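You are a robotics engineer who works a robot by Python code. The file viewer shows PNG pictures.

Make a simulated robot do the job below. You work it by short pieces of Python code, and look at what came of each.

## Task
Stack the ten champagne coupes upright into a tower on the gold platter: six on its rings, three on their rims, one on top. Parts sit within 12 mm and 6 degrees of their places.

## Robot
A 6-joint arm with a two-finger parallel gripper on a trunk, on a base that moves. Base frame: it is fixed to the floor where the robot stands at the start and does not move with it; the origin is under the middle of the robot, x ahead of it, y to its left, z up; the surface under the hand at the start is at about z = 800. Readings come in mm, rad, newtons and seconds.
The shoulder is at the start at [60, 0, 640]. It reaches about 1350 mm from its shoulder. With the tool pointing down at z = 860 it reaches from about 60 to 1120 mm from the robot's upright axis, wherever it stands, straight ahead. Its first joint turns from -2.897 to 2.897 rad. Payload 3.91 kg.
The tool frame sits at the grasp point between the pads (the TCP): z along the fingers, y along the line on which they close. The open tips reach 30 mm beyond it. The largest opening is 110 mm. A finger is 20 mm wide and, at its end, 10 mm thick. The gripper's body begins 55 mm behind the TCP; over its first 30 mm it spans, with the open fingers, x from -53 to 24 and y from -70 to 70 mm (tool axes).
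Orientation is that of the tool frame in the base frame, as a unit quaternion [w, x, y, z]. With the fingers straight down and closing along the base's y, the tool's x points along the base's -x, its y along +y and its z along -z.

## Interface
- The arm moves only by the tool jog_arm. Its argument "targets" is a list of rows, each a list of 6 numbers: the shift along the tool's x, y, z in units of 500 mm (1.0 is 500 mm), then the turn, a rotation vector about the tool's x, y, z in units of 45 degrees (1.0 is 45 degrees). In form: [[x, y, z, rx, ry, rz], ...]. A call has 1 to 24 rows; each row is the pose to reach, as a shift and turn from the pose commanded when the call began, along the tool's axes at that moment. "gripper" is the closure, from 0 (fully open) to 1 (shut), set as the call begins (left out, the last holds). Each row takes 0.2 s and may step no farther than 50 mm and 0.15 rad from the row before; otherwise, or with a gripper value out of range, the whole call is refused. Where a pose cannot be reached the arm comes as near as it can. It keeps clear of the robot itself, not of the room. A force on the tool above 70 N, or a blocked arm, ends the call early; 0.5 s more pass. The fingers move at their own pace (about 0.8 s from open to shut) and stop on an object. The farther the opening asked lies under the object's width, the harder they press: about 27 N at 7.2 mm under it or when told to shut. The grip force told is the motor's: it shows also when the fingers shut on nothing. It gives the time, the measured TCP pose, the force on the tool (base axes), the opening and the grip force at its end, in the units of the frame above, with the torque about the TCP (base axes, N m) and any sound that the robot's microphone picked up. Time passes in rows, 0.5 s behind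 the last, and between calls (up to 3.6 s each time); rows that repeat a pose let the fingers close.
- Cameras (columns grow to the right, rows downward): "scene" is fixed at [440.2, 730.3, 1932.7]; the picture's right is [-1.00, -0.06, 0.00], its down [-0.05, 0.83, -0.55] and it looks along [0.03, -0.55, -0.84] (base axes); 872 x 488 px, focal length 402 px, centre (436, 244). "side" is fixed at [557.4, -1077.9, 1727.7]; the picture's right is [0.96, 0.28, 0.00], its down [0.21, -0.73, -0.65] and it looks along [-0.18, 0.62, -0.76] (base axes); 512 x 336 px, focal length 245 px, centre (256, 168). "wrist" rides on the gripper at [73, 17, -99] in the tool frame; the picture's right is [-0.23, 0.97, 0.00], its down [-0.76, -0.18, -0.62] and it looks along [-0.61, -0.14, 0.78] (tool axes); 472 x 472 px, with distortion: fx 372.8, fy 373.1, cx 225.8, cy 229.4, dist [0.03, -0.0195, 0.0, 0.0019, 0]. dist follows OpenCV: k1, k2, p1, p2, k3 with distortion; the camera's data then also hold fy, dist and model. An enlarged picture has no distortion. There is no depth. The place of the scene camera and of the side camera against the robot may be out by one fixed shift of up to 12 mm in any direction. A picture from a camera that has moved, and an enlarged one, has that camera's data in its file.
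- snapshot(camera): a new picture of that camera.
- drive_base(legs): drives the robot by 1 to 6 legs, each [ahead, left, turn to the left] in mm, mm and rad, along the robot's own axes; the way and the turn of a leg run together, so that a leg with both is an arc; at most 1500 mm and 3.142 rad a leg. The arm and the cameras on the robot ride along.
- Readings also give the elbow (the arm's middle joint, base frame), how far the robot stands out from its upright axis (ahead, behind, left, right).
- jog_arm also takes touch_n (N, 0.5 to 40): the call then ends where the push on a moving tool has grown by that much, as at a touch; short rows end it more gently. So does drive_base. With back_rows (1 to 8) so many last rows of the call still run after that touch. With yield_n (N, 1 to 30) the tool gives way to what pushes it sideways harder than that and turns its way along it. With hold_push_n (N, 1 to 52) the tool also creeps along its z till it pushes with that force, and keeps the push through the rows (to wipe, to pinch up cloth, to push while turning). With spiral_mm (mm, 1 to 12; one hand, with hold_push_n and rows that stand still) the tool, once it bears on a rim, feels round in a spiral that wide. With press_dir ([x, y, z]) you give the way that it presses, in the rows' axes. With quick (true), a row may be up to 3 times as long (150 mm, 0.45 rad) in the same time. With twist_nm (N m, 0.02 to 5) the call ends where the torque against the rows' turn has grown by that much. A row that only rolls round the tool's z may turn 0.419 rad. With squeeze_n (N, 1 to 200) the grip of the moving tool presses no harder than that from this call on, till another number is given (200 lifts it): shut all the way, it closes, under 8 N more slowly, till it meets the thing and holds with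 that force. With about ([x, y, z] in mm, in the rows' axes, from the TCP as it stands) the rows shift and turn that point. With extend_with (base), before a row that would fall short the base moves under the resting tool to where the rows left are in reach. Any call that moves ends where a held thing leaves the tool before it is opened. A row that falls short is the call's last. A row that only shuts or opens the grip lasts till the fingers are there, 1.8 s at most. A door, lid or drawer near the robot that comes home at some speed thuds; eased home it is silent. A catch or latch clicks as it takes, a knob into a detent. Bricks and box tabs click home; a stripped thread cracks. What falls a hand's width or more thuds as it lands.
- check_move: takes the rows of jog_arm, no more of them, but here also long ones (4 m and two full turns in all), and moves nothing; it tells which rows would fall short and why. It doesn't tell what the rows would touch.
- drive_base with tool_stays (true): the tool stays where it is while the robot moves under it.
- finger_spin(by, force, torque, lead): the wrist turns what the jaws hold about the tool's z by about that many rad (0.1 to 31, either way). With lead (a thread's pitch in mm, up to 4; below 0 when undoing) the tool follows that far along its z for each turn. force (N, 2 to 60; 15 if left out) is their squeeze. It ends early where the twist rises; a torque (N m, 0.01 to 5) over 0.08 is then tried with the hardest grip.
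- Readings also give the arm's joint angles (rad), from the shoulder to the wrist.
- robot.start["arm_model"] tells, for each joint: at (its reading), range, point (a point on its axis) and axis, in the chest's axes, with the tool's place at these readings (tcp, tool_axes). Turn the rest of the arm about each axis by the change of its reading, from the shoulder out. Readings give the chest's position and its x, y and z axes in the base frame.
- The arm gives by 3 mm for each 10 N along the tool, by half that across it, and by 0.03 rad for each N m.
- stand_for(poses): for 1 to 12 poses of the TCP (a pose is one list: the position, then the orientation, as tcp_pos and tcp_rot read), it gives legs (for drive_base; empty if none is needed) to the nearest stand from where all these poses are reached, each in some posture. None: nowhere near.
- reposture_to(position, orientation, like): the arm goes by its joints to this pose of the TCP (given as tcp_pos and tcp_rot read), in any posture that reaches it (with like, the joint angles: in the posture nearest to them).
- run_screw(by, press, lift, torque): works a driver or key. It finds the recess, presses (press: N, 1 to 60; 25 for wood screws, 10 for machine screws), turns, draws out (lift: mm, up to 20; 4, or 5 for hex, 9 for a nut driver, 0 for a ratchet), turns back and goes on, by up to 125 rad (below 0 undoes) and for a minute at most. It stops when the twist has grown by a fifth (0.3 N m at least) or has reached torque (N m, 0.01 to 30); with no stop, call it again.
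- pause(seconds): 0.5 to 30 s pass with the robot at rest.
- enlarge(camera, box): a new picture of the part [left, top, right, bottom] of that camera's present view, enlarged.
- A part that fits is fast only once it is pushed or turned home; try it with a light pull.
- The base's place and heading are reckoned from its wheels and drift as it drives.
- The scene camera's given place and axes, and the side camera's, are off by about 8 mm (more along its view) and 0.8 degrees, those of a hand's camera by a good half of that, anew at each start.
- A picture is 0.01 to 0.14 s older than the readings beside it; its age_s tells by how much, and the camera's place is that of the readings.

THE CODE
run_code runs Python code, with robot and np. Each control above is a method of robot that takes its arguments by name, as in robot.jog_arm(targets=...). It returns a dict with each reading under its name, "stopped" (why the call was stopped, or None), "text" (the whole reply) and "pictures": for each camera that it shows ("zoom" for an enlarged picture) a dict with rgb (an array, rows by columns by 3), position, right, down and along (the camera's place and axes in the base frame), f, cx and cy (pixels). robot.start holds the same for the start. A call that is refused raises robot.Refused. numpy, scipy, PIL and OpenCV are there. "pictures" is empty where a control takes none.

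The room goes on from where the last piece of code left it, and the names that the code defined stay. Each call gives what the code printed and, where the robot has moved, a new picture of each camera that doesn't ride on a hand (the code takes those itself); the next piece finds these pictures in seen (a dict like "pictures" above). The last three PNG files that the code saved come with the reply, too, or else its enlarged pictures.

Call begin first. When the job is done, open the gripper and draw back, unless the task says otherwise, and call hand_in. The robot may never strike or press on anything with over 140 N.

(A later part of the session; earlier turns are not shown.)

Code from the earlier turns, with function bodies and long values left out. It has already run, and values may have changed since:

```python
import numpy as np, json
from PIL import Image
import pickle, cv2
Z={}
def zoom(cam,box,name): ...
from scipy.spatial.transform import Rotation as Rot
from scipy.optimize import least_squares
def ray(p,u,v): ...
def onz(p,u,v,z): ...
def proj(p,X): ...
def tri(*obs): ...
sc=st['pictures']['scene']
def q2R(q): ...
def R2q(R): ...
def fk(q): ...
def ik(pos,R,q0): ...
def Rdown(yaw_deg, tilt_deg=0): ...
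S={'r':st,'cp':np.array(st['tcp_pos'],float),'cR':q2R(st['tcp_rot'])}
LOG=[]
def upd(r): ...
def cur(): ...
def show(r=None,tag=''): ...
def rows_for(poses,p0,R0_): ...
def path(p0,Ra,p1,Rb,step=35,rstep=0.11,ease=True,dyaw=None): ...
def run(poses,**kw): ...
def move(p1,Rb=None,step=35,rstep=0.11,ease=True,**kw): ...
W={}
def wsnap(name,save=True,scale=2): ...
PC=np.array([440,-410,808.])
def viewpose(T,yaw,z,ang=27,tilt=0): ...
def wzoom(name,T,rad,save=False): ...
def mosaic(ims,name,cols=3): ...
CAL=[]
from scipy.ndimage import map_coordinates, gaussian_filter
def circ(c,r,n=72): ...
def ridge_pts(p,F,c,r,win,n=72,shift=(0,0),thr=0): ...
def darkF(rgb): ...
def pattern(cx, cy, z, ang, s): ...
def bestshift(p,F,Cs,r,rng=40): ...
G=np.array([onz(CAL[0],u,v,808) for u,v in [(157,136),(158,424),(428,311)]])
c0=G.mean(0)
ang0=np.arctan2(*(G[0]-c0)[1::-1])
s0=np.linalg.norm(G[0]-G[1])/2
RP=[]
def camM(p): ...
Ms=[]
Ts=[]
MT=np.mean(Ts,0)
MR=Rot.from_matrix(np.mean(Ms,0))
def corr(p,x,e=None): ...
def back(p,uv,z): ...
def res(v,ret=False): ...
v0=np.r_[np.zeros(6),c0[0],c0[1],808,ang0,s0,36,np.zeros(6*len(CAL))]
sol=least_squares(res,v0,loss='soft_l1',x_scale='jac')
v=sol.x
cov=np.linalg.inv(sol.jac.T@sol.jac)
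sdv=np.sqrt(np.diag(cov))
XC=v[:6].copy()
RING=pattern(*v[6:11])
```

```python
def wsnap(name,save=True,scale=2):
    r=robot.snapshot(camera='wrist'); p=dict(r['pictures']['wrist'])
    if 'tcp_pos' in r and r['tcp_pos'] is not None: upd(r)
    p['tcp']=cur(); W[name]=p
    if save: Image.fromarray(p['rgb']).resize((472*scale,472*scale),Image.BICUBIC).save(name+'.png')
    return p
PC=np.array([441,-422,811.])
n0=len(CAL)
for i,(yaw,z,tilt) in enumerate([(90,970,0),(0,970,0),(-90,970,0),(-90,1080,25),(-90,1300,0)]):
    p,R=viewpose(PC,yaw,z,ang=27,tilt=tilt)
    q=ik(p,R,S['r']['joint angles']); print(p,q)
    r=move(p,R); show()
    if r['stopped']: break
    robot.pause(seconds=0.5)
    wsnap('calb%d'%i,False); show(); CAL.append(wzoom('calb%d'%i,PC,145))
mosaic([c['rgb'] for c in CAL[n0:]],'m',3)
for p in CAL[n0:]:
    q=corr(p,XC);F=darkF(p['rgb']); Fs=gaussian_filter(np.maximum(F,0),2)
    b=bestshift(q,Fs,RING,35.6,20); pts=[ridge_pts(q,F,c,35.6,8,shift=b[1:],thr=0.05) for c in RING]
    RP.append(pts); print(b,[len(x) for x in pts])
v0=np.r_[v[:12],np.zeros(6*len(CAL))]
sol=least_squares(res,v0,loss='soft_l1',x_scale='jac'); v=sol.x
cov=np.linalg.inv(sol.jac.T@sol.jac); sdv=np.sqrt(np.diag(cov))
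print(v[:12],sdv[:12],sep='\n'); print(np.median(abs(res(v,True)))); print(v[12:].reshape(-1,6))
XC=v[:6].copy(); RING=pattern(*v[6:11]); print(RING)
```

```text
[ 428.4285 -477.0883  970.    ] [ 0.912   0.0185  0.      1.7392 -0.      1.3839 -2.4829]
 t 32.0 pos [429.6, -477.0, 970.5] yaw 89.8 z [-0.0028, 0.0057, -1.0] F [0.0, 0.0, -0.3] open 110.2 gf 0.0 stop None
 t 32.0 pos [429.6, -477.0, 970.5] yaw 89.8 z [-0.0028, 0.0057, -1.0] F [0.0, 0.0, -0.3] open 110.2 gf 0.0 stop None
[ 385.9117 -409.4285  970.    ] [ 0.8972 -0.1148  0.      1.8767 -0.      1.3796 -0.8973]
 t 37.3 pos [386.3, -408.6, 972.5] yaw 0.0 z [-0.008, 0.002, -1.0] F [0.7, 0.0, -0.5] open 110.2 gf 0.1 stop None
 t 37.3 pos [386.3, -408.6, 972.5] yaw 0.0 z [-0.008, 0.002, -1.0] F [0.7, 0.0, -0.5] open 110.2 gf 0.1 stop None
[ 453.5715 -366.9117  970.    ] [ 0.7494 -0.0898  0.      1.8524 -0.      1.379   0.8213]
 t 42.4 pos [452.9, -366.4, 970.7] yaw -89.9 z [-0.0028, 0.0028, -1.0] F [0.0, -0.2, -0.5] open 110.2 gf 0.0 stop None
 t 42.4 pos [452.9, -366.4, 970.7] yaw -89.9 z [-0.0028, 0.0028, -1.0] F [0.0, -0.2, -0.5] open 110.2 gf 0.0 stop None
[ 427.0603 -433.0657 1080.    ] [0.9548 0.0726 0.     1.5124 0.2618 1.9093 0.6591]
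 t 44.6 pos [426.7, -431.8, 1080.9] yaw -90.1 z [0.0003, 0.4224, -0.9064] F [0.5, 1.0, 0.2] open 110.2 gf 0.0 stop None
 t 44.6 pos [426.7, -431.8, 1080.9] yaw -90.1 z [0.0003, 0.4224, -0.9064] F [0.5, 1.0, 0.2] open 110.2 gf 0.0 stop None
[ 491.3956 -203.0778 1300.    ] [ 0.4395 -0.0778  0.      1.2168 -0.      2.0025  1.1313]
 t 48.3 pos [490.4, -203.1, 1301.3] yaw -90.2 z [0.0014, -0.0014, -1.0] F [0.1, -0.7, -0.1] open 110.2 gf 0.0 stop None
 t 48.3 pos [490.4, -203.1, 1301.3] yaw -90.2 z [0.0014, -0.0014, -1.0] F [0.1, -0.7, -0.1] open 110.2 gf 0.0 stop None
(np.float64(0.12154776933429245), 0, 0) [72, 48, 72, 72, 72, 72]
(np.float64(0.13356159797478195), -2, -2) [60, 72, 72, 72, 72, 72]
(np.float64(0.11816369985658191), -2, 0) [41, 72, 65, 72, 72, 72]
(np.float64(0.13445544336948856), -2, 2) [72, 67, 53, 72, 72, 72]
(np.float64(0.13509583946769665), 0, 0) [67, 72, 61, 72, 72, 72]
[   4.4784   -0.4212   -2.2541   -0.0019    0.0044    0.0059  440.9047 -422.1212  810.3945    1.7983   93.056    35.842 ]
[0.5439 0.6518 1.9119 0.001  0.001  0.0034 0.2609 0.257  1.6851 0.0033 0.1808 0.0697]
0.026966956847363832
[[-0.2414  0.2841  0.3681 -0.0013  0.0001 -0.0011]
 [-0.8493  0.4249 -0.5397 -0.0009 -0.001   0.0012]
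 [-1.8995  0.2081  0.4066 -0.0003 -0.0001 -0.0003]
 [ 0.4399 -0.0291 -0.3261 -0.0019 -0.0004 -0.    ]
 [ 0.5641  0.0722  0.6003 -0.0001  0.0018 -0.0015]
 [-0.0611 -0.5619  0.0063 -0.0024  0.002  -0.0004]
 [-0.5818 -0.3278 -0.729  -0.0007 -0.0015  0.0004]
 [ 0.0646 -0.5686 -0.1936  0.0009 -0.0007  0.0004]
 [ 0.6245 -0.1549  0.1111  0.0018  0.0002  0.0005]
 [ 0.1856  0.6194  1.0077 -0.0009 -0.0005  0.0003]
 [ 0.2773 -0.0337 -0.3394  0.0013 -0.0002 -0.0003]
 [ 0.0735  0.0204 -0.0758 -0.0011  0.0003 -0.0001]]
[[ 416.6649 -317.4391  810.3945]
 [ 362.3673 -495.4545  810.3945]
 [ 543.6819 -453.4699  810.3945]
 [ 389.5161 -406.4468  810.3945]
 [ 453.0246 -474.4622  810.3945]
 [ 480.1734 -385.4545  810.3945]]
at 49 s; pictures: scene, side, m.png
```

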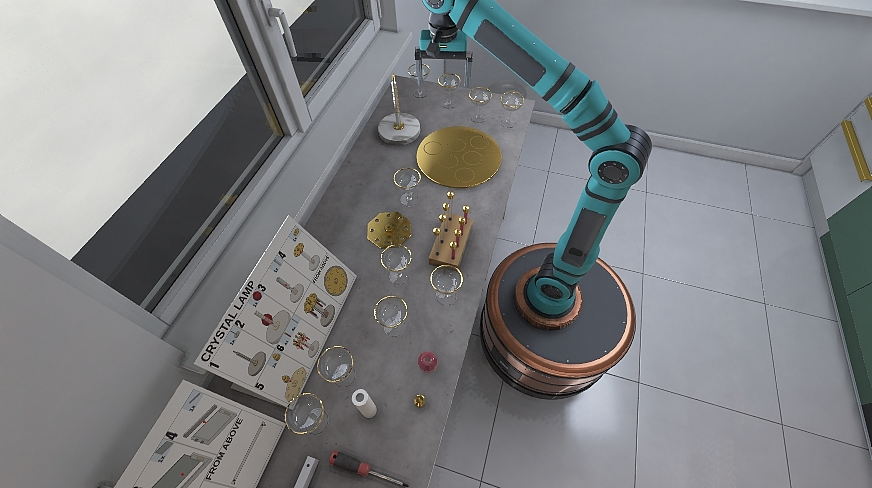

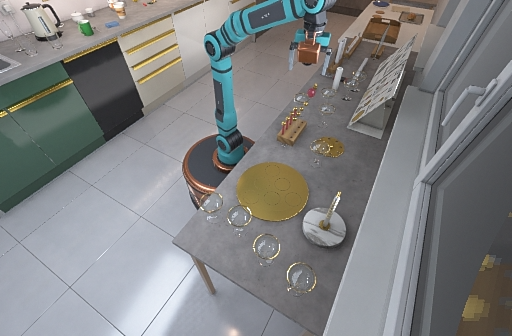

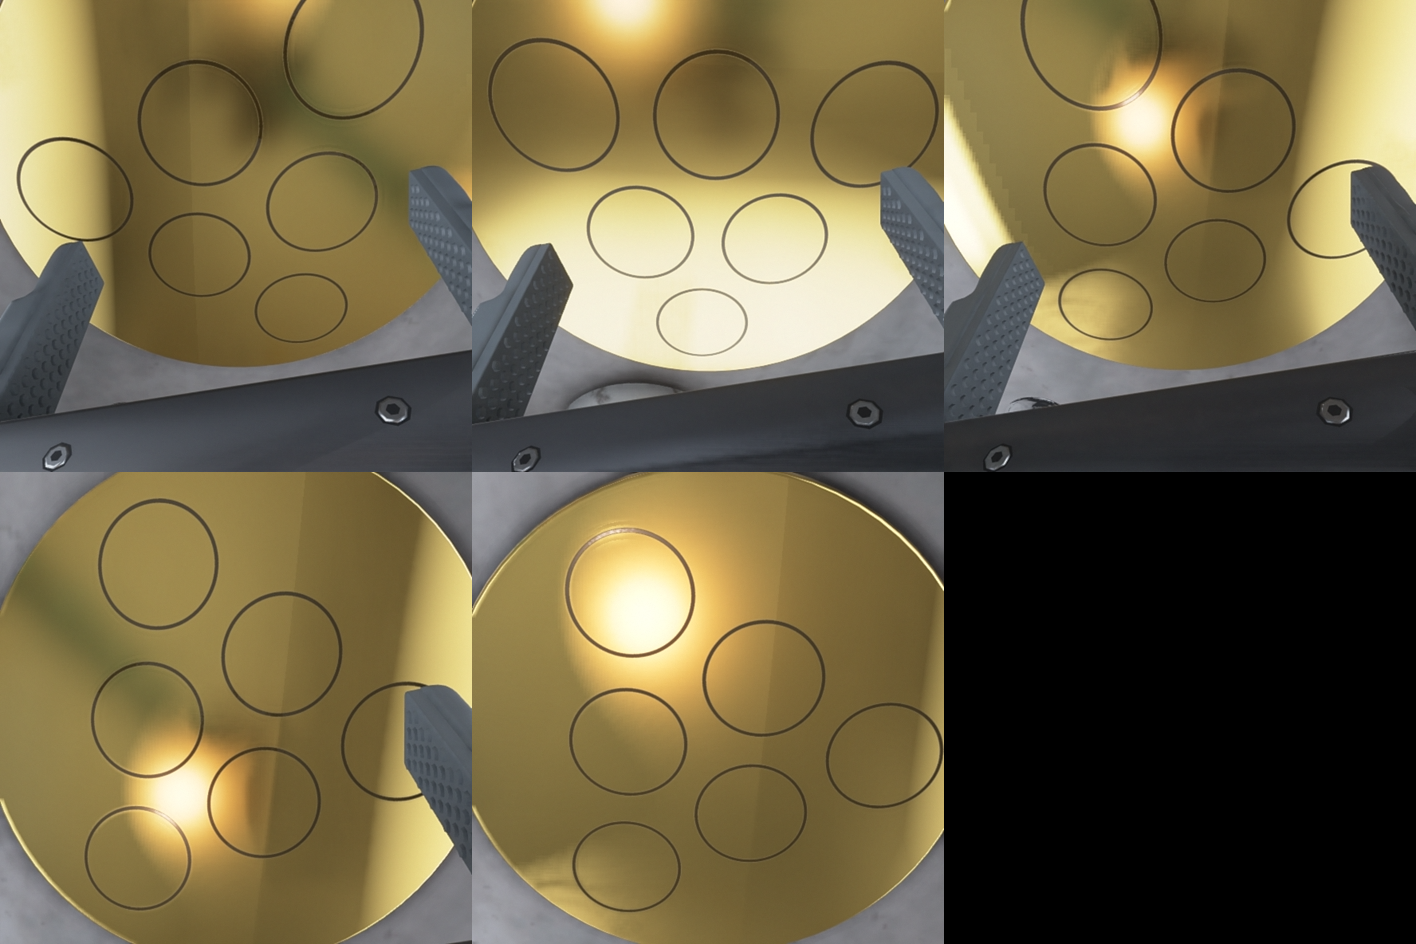

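```python
print('board top near',tri((sc,289,215),(Z['h3'],291,146)),'low',tri((sc,357,276),(Z['h3'],154,279)))
GL={1:[241.5,-625.6],2:[366,-652],3:[495,-740],4:[626,-806],5:[614,-200],6:[615,118],7:[462,182],8:[609,289],9:[722,440],10:[772,560]}
GL={k:np.array(v+[912.]) for k,v in GL.items()}
OBS={k:[] for k in GL}
def settle(t=0.5): return upd(robot.pause(seconds=t))
def look(k,yaw,z,ang=24,rad=75,tilt=0):
    p,R=viewpose(GL[k],yaw,z,ang=ang,tilt=tilt)
    r=move(p,R); 
    if r['stopped']: raise Exception('stopped')
    settle(); show(tag='g%d'%k); wsnap('t',False); zz=wzoom('t',GL[k]-[0,0,20],rad); OBS[k].append(zz); return zz
ims=[]
move([400,-400,1200]); 
for k in (1,2,3,4): ims.append(look(k,-90,1120)['rgb'])
for k in (3,2): ims.append(look(k,-170,1120)['rgb'])
mosaic(ims,'m',3)
```

```text
board top near (array([ 876.4,  139.9, 1147.4]), [35.7, 35.7]) low (array([740.6, 129.5, 806.8]), [11.6, 11.6])
g1 t 54.4 pos [255.8, -564.3, 1122.2] yaw -90.0 z [0.0014, -0.0014, -1.0] F [0.0, -0.1, 0.3] open 110.2 gf 0.0 stop None
g2 t 56.7 pos [380.6, -590.3, 1118.7] yaw -90.0 z [0.0, 0.0, -1.0] F [0.4, 0.3, 0.0] open 110.2 gf 0.2 stop None
g3 t 59.2 pos [509.3, -678.7, 1121.9] yaw -90.0 z [-0.0014, -0.0014, -1.0] F [-0.1, -0.7, 0.0] open 110.2 gf 0.0 stop None
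g4 t 61.4 pos [605.6, -727.8, 1121.2] yaw -90.0 z [-0.0014, -0.0014, -1.0] F [0.2, 0.8, 0.3] open 110.2 gf 0.2 stop None
g3 t 66.3 pos [519.8, -725.1, 1120.6] yaw -169.9 z [0.0023, -0.0038, -1.0] F [0.9, -0.3, -0.5] open 110.2 gf 0.1 stop None
g2 t 68.6 pos [390.0, -637.5, 1119.4] yaw -170.0 z [0.0042, -0.0016, -1.0] F [0.2, -0.3, -0.9] open 110.2 gf 0.0 stop None
at 69 s; pictures: scene, side, m.png
```

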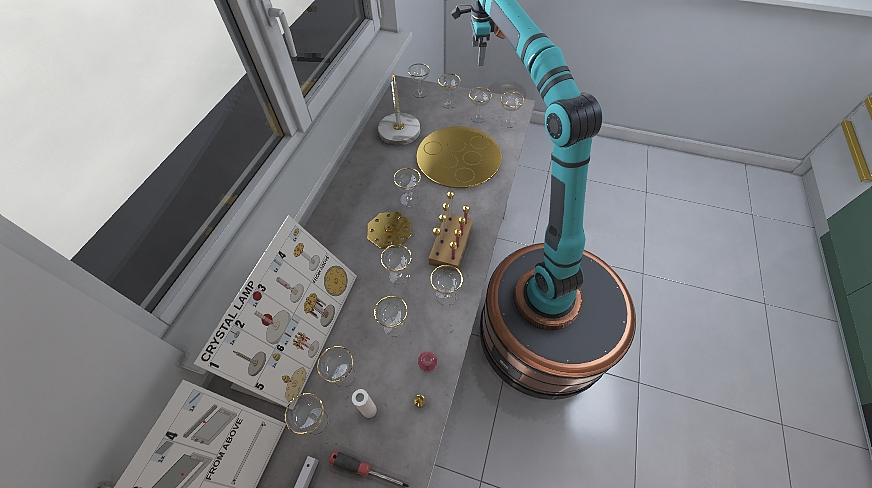

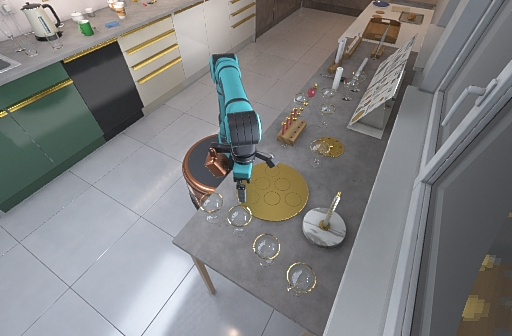

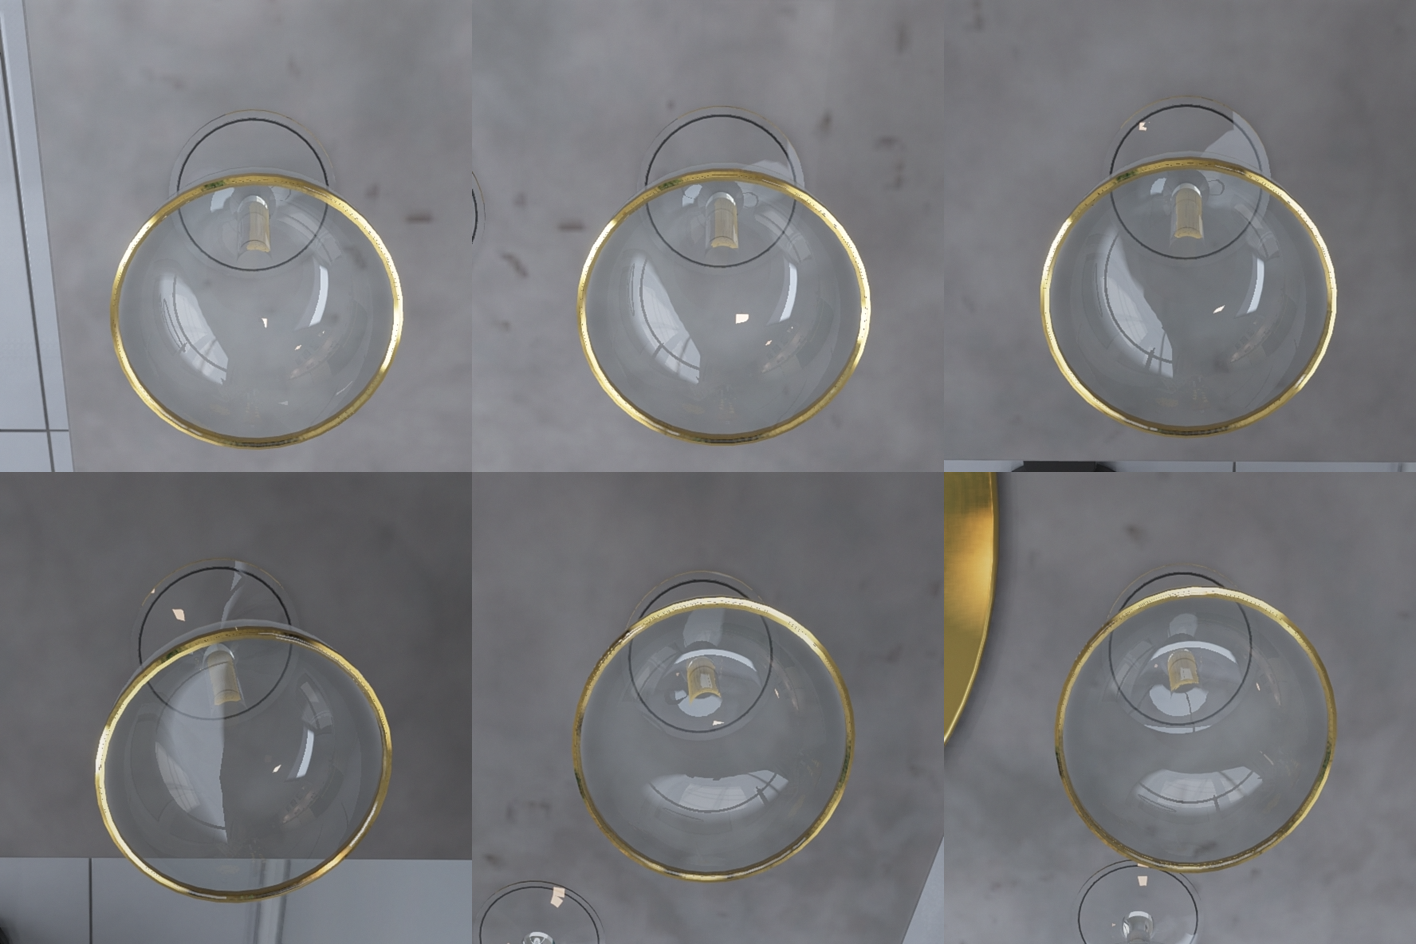

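```python
for l in LOG[-7:-4]: print(l['text'],'\n--')
S['cp']=cur()[0]
def run(poses,**kw):
    rows=[[float(x) for x in row] for row in rows_for(poses,S['cp'],S['cR'])]
    r=robot.jog_arm(targets=rows,**kw); upd(r)
    p,R=cur()
    if r['stopped']:
        S['cp'],S['cR']=p,R; print('STOPPED',r['stopped'])
    else:
        S['cp'],S['cR']=poses[-1]
        if np.linalg.norm(p-S['cp'])>5.5 or (R*S['cR'].inv()).magnitude()>0.03:
            print('OFF',p,S['cp'],r['text']); S['cp'],S['cR']=p,R; raise Exception('pose off')
    return r
def goldF(rgb):
    a=rgb.astype(float); y=(a[...,0]+a[...,1])/2-a[...,2]+6
    g=a.mean(2); br=np.clip(g-190,0,60)*0.8
    return gaussian_filter(np.clip(np.maximum(y,br),0,35),0.8)
def fitcirc(P):
    A=np.c_[2*P[:,0],2*P[:,1],np.ones(len(P))]; b=(P[:,:2]**2).sum(1); s=np.linalg.lstsq(A,b,rcond=None)[0]
    c=s[:2]; r=np.sqrt(s[2]+c@c)
    o=least_squares(lambda v:np.linalg.norm(P[:,:2]-v[:2],axis=1)-v[2],np.r_[c,r],loss='cauchy',f_scale=0.3)
    return o.x,np.median(abs(o.fun))
RR=44.
def rimpts(p,c,rng=70):
    q=corr(p,XC); F=goldF(p['rgb']); Fs=gaussian_filter(F,4)
    uv=proj(q,circ(c,RR,48)); best=(-9,0,0)
    for dx in range(-rng,rng+1,3):
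        for dy in range(-rng,rng+1,3):
            v=np.sqrt(map_coordinates(Fs,[uv[:,1]+dy,uv[:,0]+dx],order=1)).mean()
            if v>best[0]: best=(v,dx,dy)
    P=ridge_pts(q,F,c,RR,22,n=90,shift=best[1:],thr=18)
    x,e=fitcirc(back(q,P,c[2]))
    P=ridge_pts(q,F,np.r_[x[:2],c[2]],x[2],12,n=120,thr=18)
    x,e=fitcirc(back(q,P,c[2])); p['rim']=P
    return x,e,len(P)
for k in (1,2,3,4):
    for p in OBS[k]: print(k,rimpts(p,GL[k]))
```

```text
time: 59.2
tcp_pos: [509.3, -678.7, 1121.9]
tcp_rot: [0.0, 0.707, 0.707, -0.001]
wrist_force: [-0.1, -0.7, 0.0]
mean force: [-0.1, 0.11, -0.01]
ft_torque: [-0.04, 0.0, 0.01]
opening: 110.2
gripper_force: 0.0
joint angles: [0.988, 0.421, 0.0, 0.923, 0.0, 1.792, 0.585]
elbow: [218.5, -236.6, 1160.5]
robot x, y, heading: [-0.0, 3.2, 0.002]
stands out: [579.0, 305.0, 305.0, 790.0]
chest position: [61.3, -2.5, 638.8]
chest axes: [[1.0, 0.0, -0.0031], [0.0, 1.0, 0.0033], [0.0031, -0.0033, 1.0]] 
--
time: 60.9
tcp_pos: [605.6, -727.6, 1121.3]
tcp_rot: [0.0, 0.707, 0.707, -0.001]
wrist_force: [1.3, -0.7, -0.2]
ft_torque: [0.01, -0.02, -0.02]
opening: 110.2
gripper_force: 0.2
joint angles: [0.929, 0.731, 0.0, 0.386, 0.0, 2.019, 0.642]
elbow: [318.2, -346.7, 1049.3]
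out of reach, approached as far as the arm can: row 5 (row 5: joint 5 at its end (1 is at the shoulder); short by 11.0 mm and 0.0 rad)
joints allow a turn about the tool's z of: [1.571, -2.967]
robot x, y, heading: [-0.1, 3.3, 0.002]
stands out: [676.0, 305.0, 305.0, 839.0]
chest position: [61.8, -2.9, 638.7]
chest axes: [[1.0, 0.0001, -0.004], [-0.0001, 1.0, 0.004], [0.004, -0.004, 1.0]] 
--
time: 61.4
tcp_pos: [605.6, -727.8, 1121.2]
tcp_rot: [0.0, 0.707, 0.707, -0.001]
wrist_force: [0.2, 0.8, 0.3]
mean force: [0.17, -0.64, -0.26]
ft_torque: [-0.02, -0.01, 0.01]
opening: 110.2
gripper_force: 0.2
joint angles: [0.929, 0.731, 0.0, 0.386, 0.0, 2.019, 0.642]
elbow: [317.0, -346.2, 1051.7]
robot x, y, heading: [-0.0, 3.2, 0.002]
stands out: [676.0, 305.0, 305.0, 839.0]
chest position: [61.8, -3.0, 638.7]
chest axes: [[1.0, 0.0, -0.0039], [0.0, 1.0, 0.004], [0.0039, -0.004, 1.0]] 
--
1 (array([ 244.3341, -630.381 ,   44.2484]), np.float64(0.08005353581002694), 120)
2 (array([ 367.0255, -655.3451,   44.2141]), np.float64(0.0850971262152882), 120)
2 (array([ 366.638 , -654.5633,   44.2751]), np.float64(0.07768759457220753), 120)
3 (array([ 495.2781, -739.5117,   44.268 ]), np.float64(0.09443261722423557), 120)
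3 (array([ 493.5813, -738.9803,   44.4313]), np.float64(0.07639673089878585), 120)
4 (array([ 625.8082, -804.0661,   44.1733]), np.float64(0.1029822759522645), 120)
at 69 s; pictures: none, as the robot has not moved
```

```python
for k in (1,2,3,4): GL[k][:2]=np.mean([rimpts(p,GL[k])[0][:2] for p in OBS[k]],0)
R=Rdown(-85,-35); cam=np.array([395,-375,975.]); p=cam-R.apply([73,17,-99]); print(p, ik(p,R,[0.9,0,0,1.6,0,1.5,0.6]))
move([p[0],p[1],1120],Rdown(-85)); show()
move([p[0],p[1],1060],R); show()
move(p,R); settle(); show()
wsnap('side1'); 
uv=proj(corr(W['side1'],XC),GL[2]-[0,0,50])[0]; print(uv)
z=dict(robot.enlarge(camera='wrist',box=[int(uv[0]-95),int(uv[1]-95),int(uv[0]+95),int(uv[1]+95)])['pictures']['zoom']); z['tcp']=cur(); OBS[2].append(z)
Image.fromarray(z['rgb']).resize((944,944),Image.BICUBIC).save('z.png')
```

```text
[ 388.2255 -492.6202  935.775 ] [ 0.8669 -0.147   0.      2.0388 -0.4848  0.7918  0.8803]
 t 73.0 pos [389.7, -491.4, 1119.7] yaw -85.2 z [0.0017, -0.007, -1.0] F [-0.2, -0.1, -0.6] open 110.2 gf 0.0 stop None
 t 75.2 pos [390.6, -491.5, 1058.1] yaw -84.9 z [0.0499, -0.5753, -0.8164] F [0.1, -0.9, 0.0] open 110.2 gf 0.0 stop None
 t 77.3 pos [389.9, -490.2, 936.0] yaw -84.9 z [0.0499, -0.5753, -0.8164] F [-1.0, -0.3, 0.0] open 110.2 gf 0.0 stop None
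[209.4176 206.2287]
at 77 s; pictures: scene, side, side1.png, z.png
```

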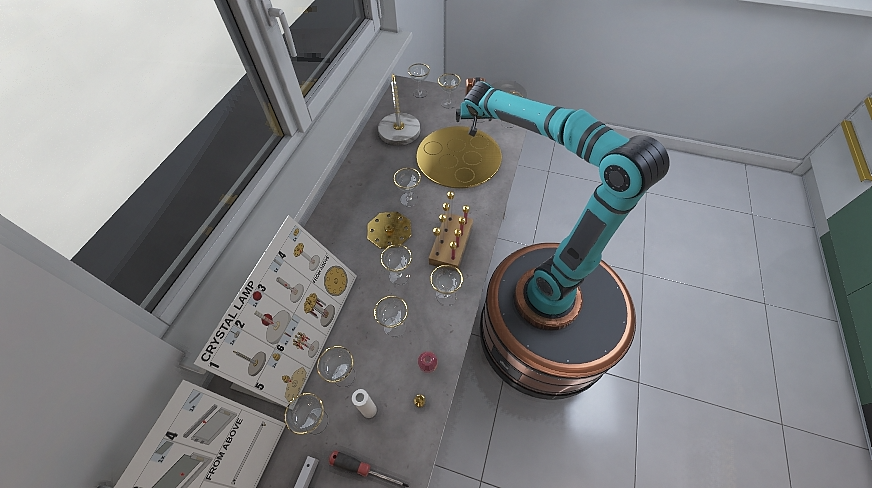

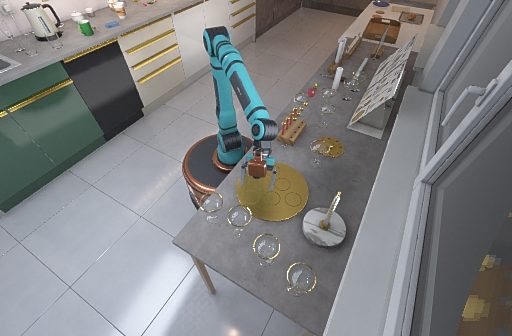

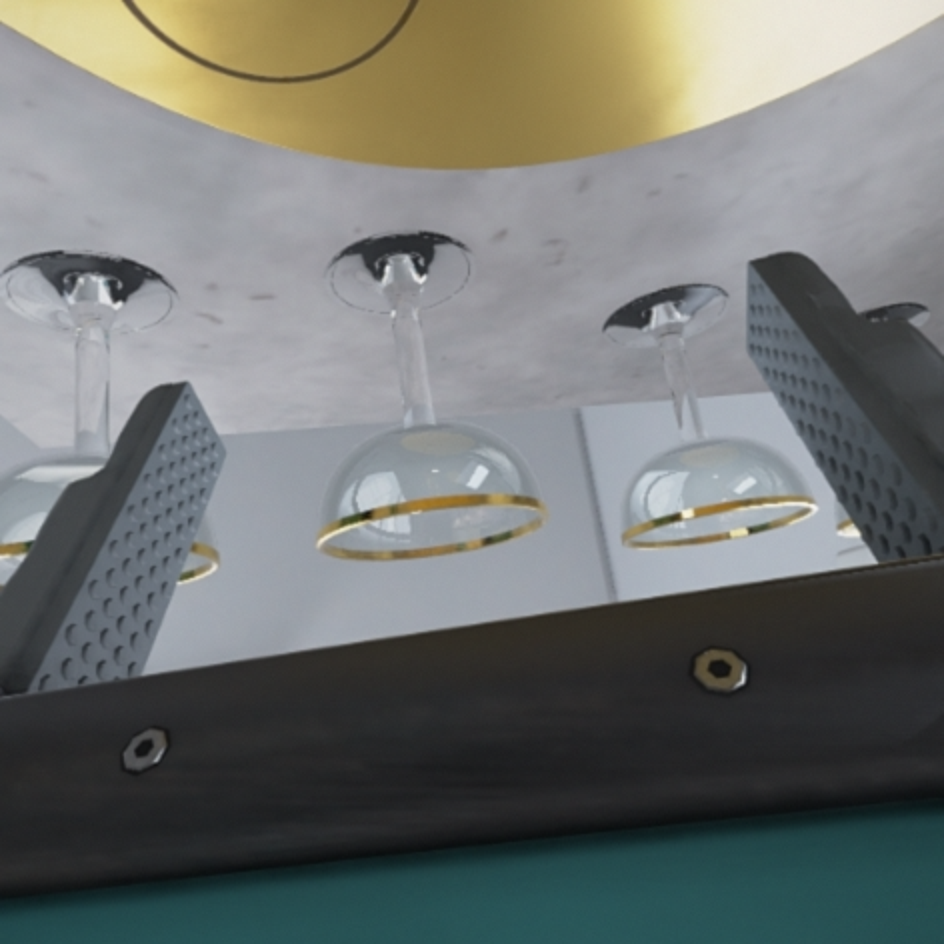

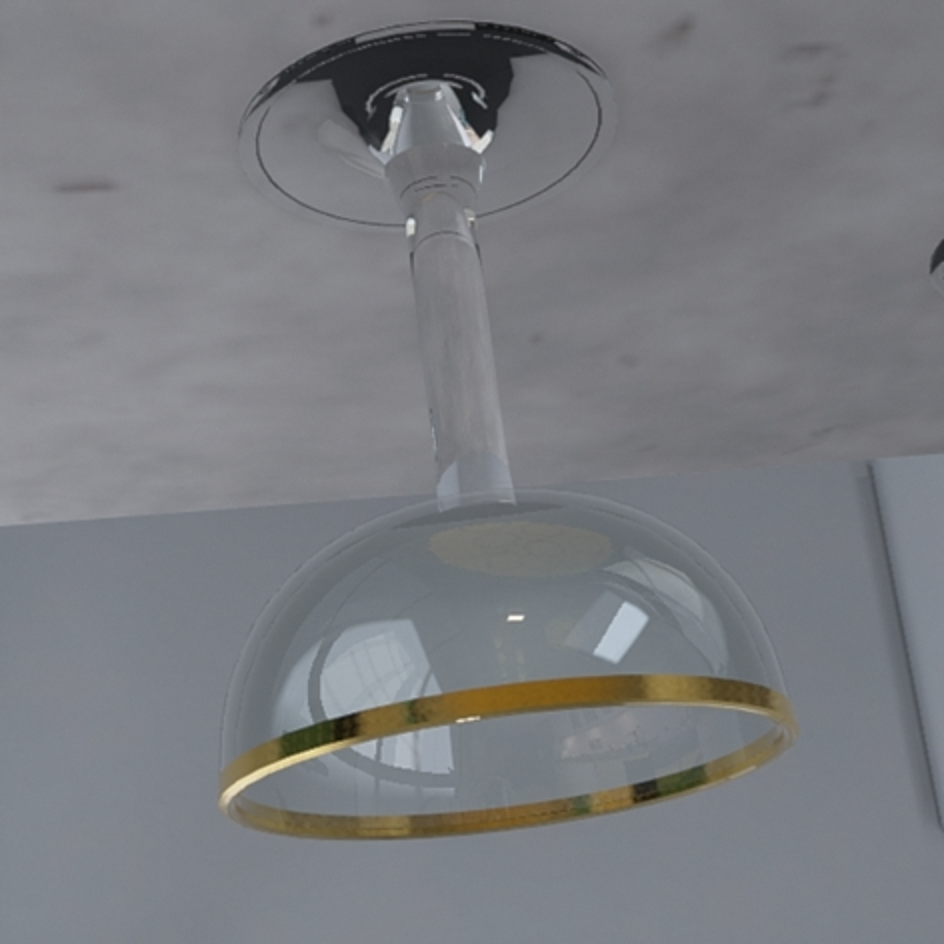

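```python
z=OBS[2][-1]; q=corr(z,XC)
best=None
F=goldF(z['rgb'])
for zz in np.arange(904,920,.5):
    uv=proj(q,circ([GL[2][0],GL[2][1],zz],44.3,90)); s=map_coordinates(gaussian_filter(F,2),[uv[:,1],uv[:,0]],order=1).mean()
    if best is None or s>best[0]: best=(s,zz)
print(best)
z['rim']=ridge_pts(q,F,[GL[2][0],GL[2][1],best[1]],44.3,12,n=90,thr=15)
from scipy.spatial import cKDTree
def imres(q,P,c,r):
    uv=proj(q,circ(c,r,360)); d,i=cKDTree(uv).query(P); t=uv[(i+1)%360]-uv[i-1]; t/=np.linalg.norm(t,axis=1)[:,None]; e=P-uv[i]
    return e[:,0]*t[:,1]-e[:,1]*t[:,0]
def fit3(obs,c0):
    def f(v):
        out=[]
        for j,p in enumerate(obs):
            e=v[4+6*j:10+6*j]; q=corr(p,XC,e); out+= [imres(q,p['rim'],v[:3],v[3])/2,e[:3]/0.7,e[3:]/0.0015]
        return np.concatenate(out)
    s=least_squares(f,np.r_[c0,44.3,np.zeros(6*len(obs))],loss='soft_l1',x_scale='jac'); return s.x[:4]
c=fit3(OBS[2],GL[2]); print(c)
im=np.array(Image.fromarray(z['rgb']).resize((944,944),Image.BICUBIC))
for cc,r,col in [(c[:3],c[3],(255,0,0)),([c[0],c[1],802],33,(0,255,0)),([c[0],c[1],c[2]-40],5,(0,0,255))]:
    for u,v_ in proj(q,circ(cc,r,60)): cv2.circle(im,(int(u*2+.5),int(v_*2+.5)),2,col,-1)
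Image.fromarray(im).save('z.png')
```

```text
(np.float64(32.31345457147074), np.float64(912.0))
[ 366.7218 -655.0687  912.1716   44.1959]
at 77 s; pictures: z.png
```

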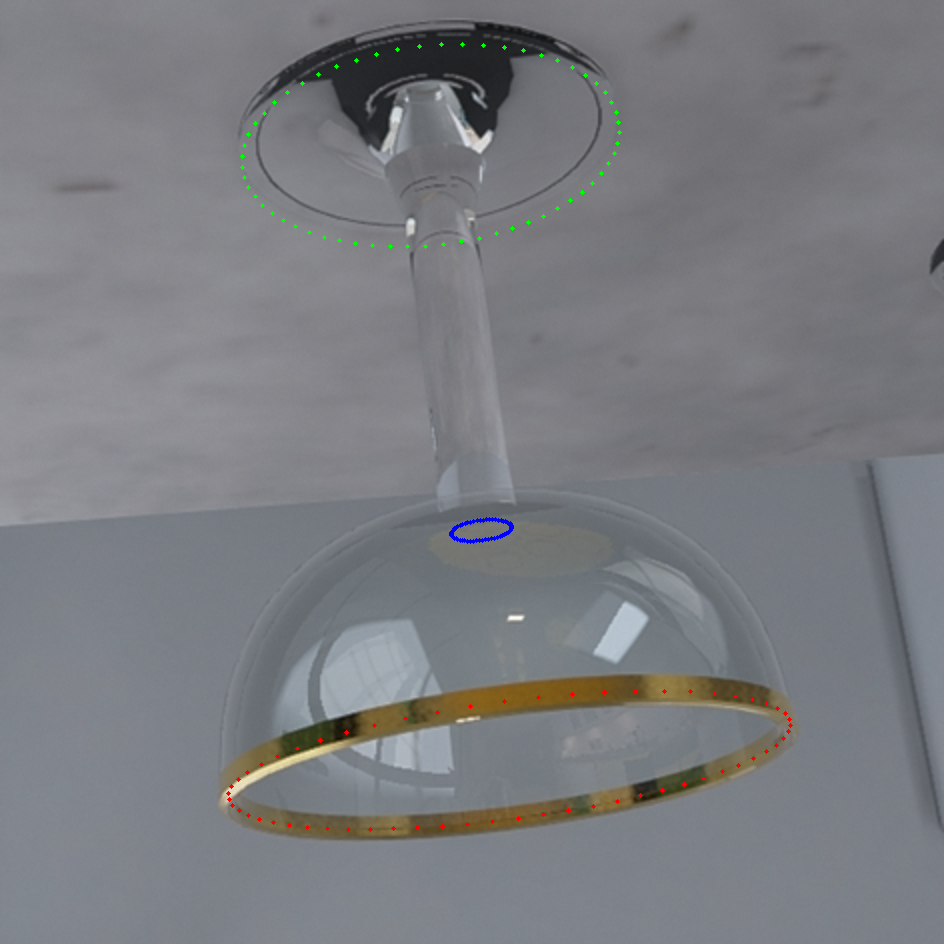

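```python
ZR=912.2
def wzbox(box):
    z=dict(robot.enlarge(camera='wrist',box=box)['pictures']['zoom']); z['tcp']=cur(); return z
def overlay(p,circles,name=None,scale=2):
    q=corr(p,XC); im=np.array(Image.fromarray(p['rgb']).resize((p['rgb'].shape[1]*scale,p['rgb'].shape[0]*scale),Image.BICUBIC))
    for cc,r,col in circles:
        for u,v_ in proj(q,circ(cc,r,48)):
            if abs(u)<5000 and abs(v_)<5000: cv2.circle(im,(int((u+.5)*scale),int((v_+.5)*scale)),1 if scale==1 else 2,col,-1)
    if name: Image.fromarray(im).save(name+'.png')
    return im
def measure_rim(c,rng=45):
    wsnap('t',False); z=wzoom('t',c,56); x,e,n=rimpts(z,c,rng); return x,e,n,z
def hover(k,yaw,zh=975):
    move([GL[k][0],GL[k][1],zh],Rdown(yaw)); settle()
    x,e,n,z=measure_rim(np.r_[GL[k][:2],ZR]); tp,tR=cur()
    d=x[:2]-tp[:2]; print('rim',x,'res %.2f n %d'%(e,n),'rel to tcp',d); show()
    return x,d,z
move([388,-490,1060]); move([400,-520,1080],Rdown(-90)); move([GL[3][0],GL[3][1],1060])
x,d,z=hover(3,-90)
overlay(z,[(np.r_[x[:2],ZR],x[2],(255,0,0))],'z'); wsnap('w');
```

```text
rim [ 511.0035 -725.8038   40.6391] res 0.02 n 5 rel to tcp [13.1035 12.9962]
 t 85.5 pos [497.9, -738.8, 975.1] yaw -90.0 z [0.0, -0.0057, -1.0] F [-0.5, 0.1, -0.1] open 110.2 gf 0.0 stop None
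at 85 s; pictures: scene, side, z.png, w.png
```

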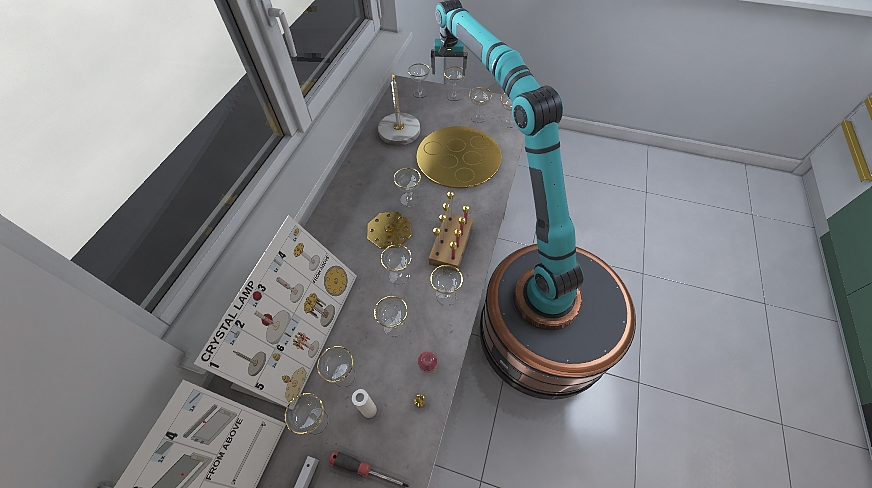

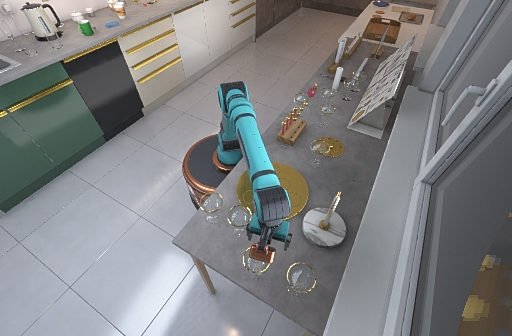

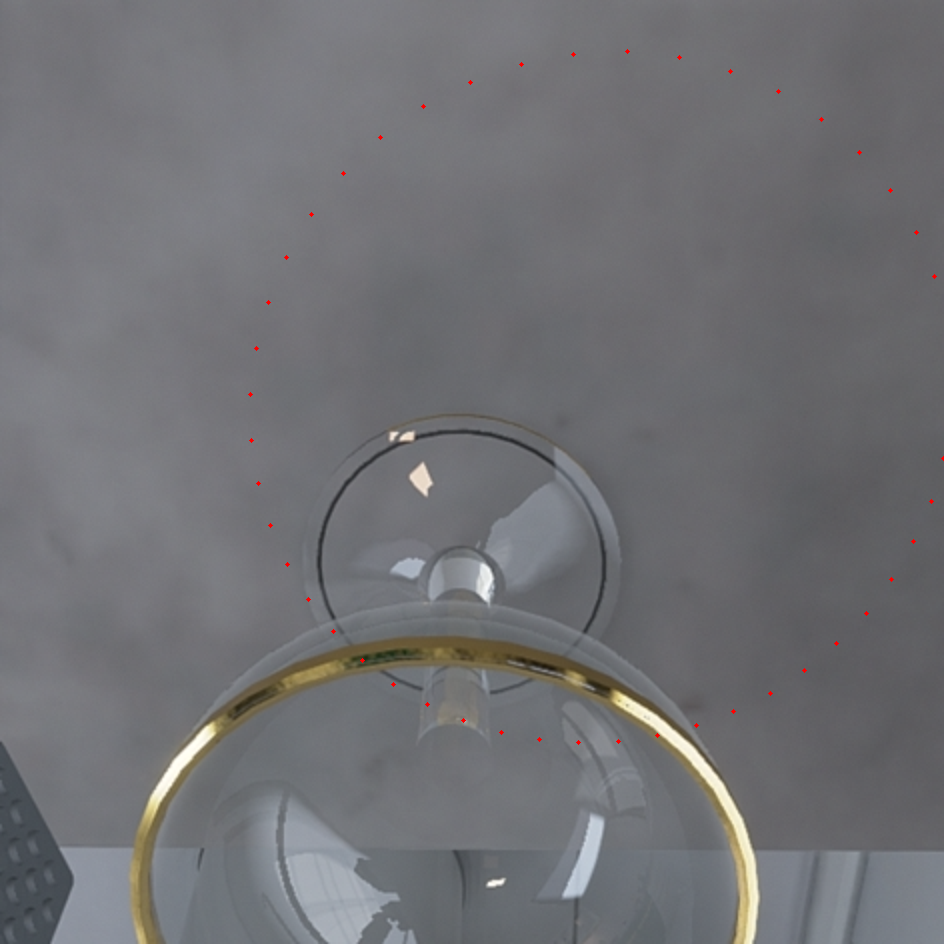

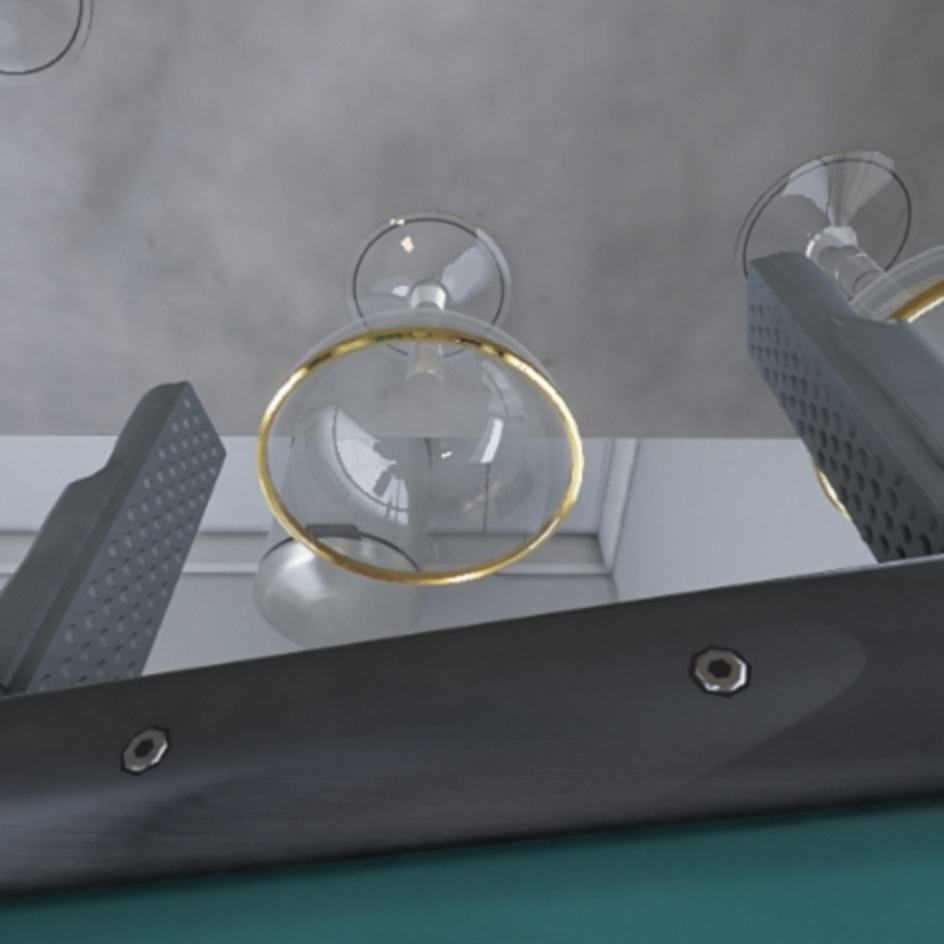

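```python
for l in LOG[-6:]: print(l['time'],l['tcp_pos'],l['wrist_force'],l['stopped'],[x for x in l['text'].split('\n') if 'sound' in x or 'hear' in x])
print(LOG[-2]['text'])
q=corr(W['w'],XC); g=onz(q,210,232,ZR); print(g)
x,e,n,z=measure_rim(g); print(x,e,n)
overlay(z,[(np.r_[x[:2],ZR],x[2],(255,0,0))],'z')
zoom('side',[190,185,330,300],'a2b');zoom('scene',[380,20,540,150],'a3b')
```

```text
77.3 [389.9, -490.2, 936.0] [-1.0, -0.3, 0.0] None []
78.9 [389.1, -490.7, 1057.5] [-0.8, -0.4, -0.1] None []
81.0 [401.7, -517.5, 1079.9] [0.0, 0.9, 0.2] None []
83.5 [496.6, -738.2, 1060.3] [0.5, -0.2, -0.4] None []
84.9 [498.0, -738.8, 975.2] [0.0, -0.5, 0.5] None []
85.5 [497.9, -738.8, 975.1] [-0.5, 0.1, -0.1] None []
time: 84.9
tcp_pos: [498.0, -738.8, 975.2]
tcp_rot: [0.002, 0.707, 0.707, -0.002]
wrist_force: [0.0, -0.5, 0.5]
ft_torque: [0.01, 0.02, 0.0]
opening: 110.2
gripper_force: 0.0
joint angles: [1.037, 0.459, 0.0, 1.134, -0.002, 1.538, 0.532]
elbow: [214.4, -264.4, 1152.9]
joints allow a turn about the tool's z of: [2.443, -3.491]
robot x, y, heading: [-0.0, 3.2, 0.002]
stands out: [568.0, 305.0, 305.0, 850.0]
chest position: [62.2, -2.7, 638.8]
chest axes: [[1.0, 0.0, -0.0031], [0.0, 1.0, 0.0037], [0.0031, -0.0037, 1.0]]
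[ 476.0642 -787.4868  912.2   ]
[ 475.1547 -790.3926   44.4698] 0.1518910889404843 120
a2b (336, 512, 3) 717.1 244.3 -49.7
a3b (488, 872, 3) 1507.8 345.9 840.9
at 85 s; pictures: z.png, a2b.png, a3b.png
```

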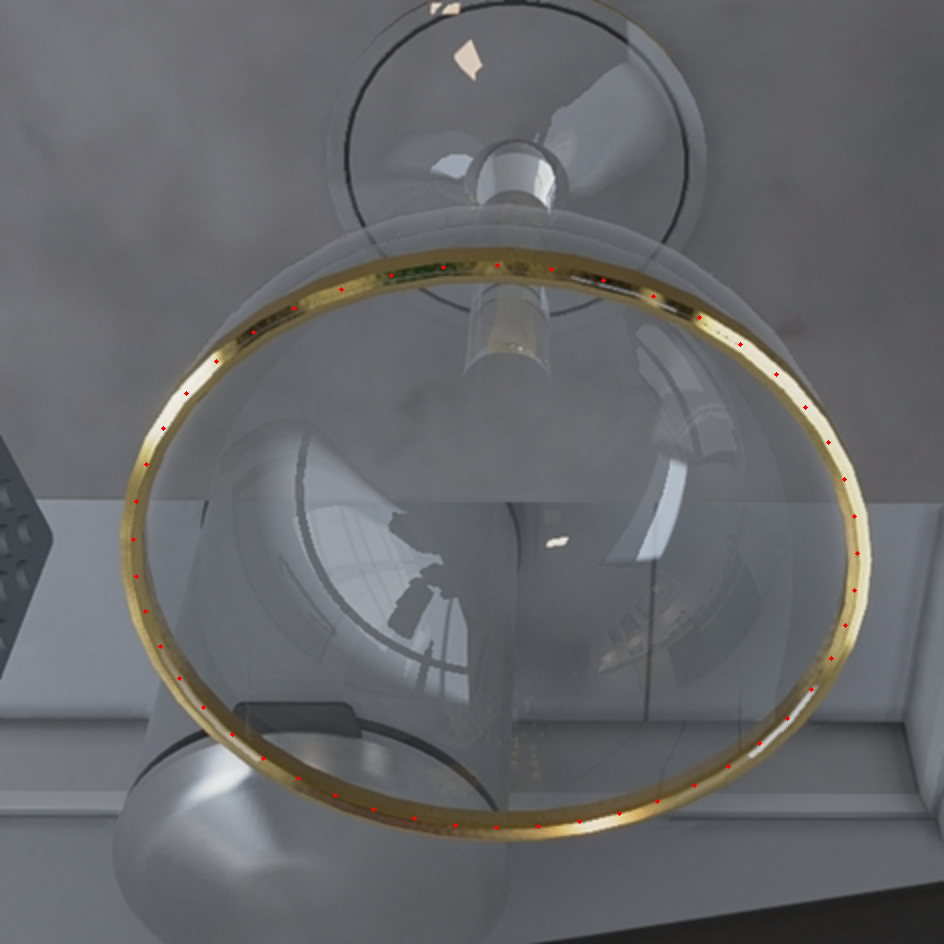

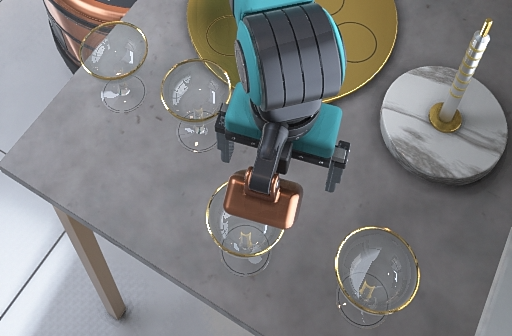

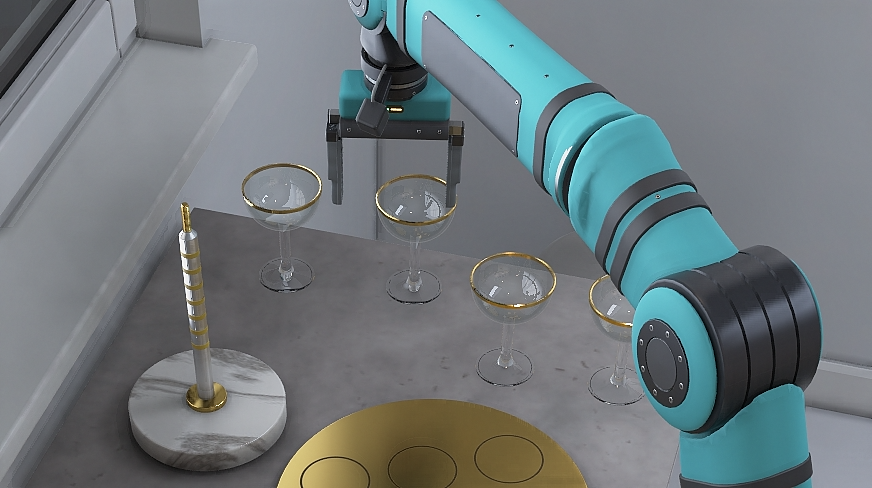

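```python
GL[3][:2]=x[:2]
def hover(k,yaw,zh=975):
    move([GL[k][0],GL[k][1],zh],Rdown(yaw)); settle()
    x,e,n,z=measure_rim(np.r_[GL[k][:2],ZR]); tp,tR=cur()
    d=x[:2]-tp[:2]; print('rim',x,'res %.2f n %d'%(e,n),'rel to tcp',d); show()
    ok=n>70 and e<0.35 and abs(x[2]-44.3)<0.8 and np.linalg.norm(d)<8
    if not ok:
        wsnap('w'); raise Exception('rim not as expected')
    return x,d,z
x,d,z=hover(3,-90)
overlay(z,[(np.r_[x[:2],ZR],x[2],(255,0,0))],'z'); wsnap('w');
```

```text
rim [ 475.7054 -791.1684   44.4497] res 0.14 n 120 rel to tcp [-1.5946 -1.3684]
 t 87.1 pos [477.3, -789.8, 976.0] yaw -90.0 z [0.0, -0.0057, -1.0] F [-0.2, 0.7, 0.6] open 110.2 gf 0.0 stop None
at 87 s; pictures: scene, side, z.png, w.png
```

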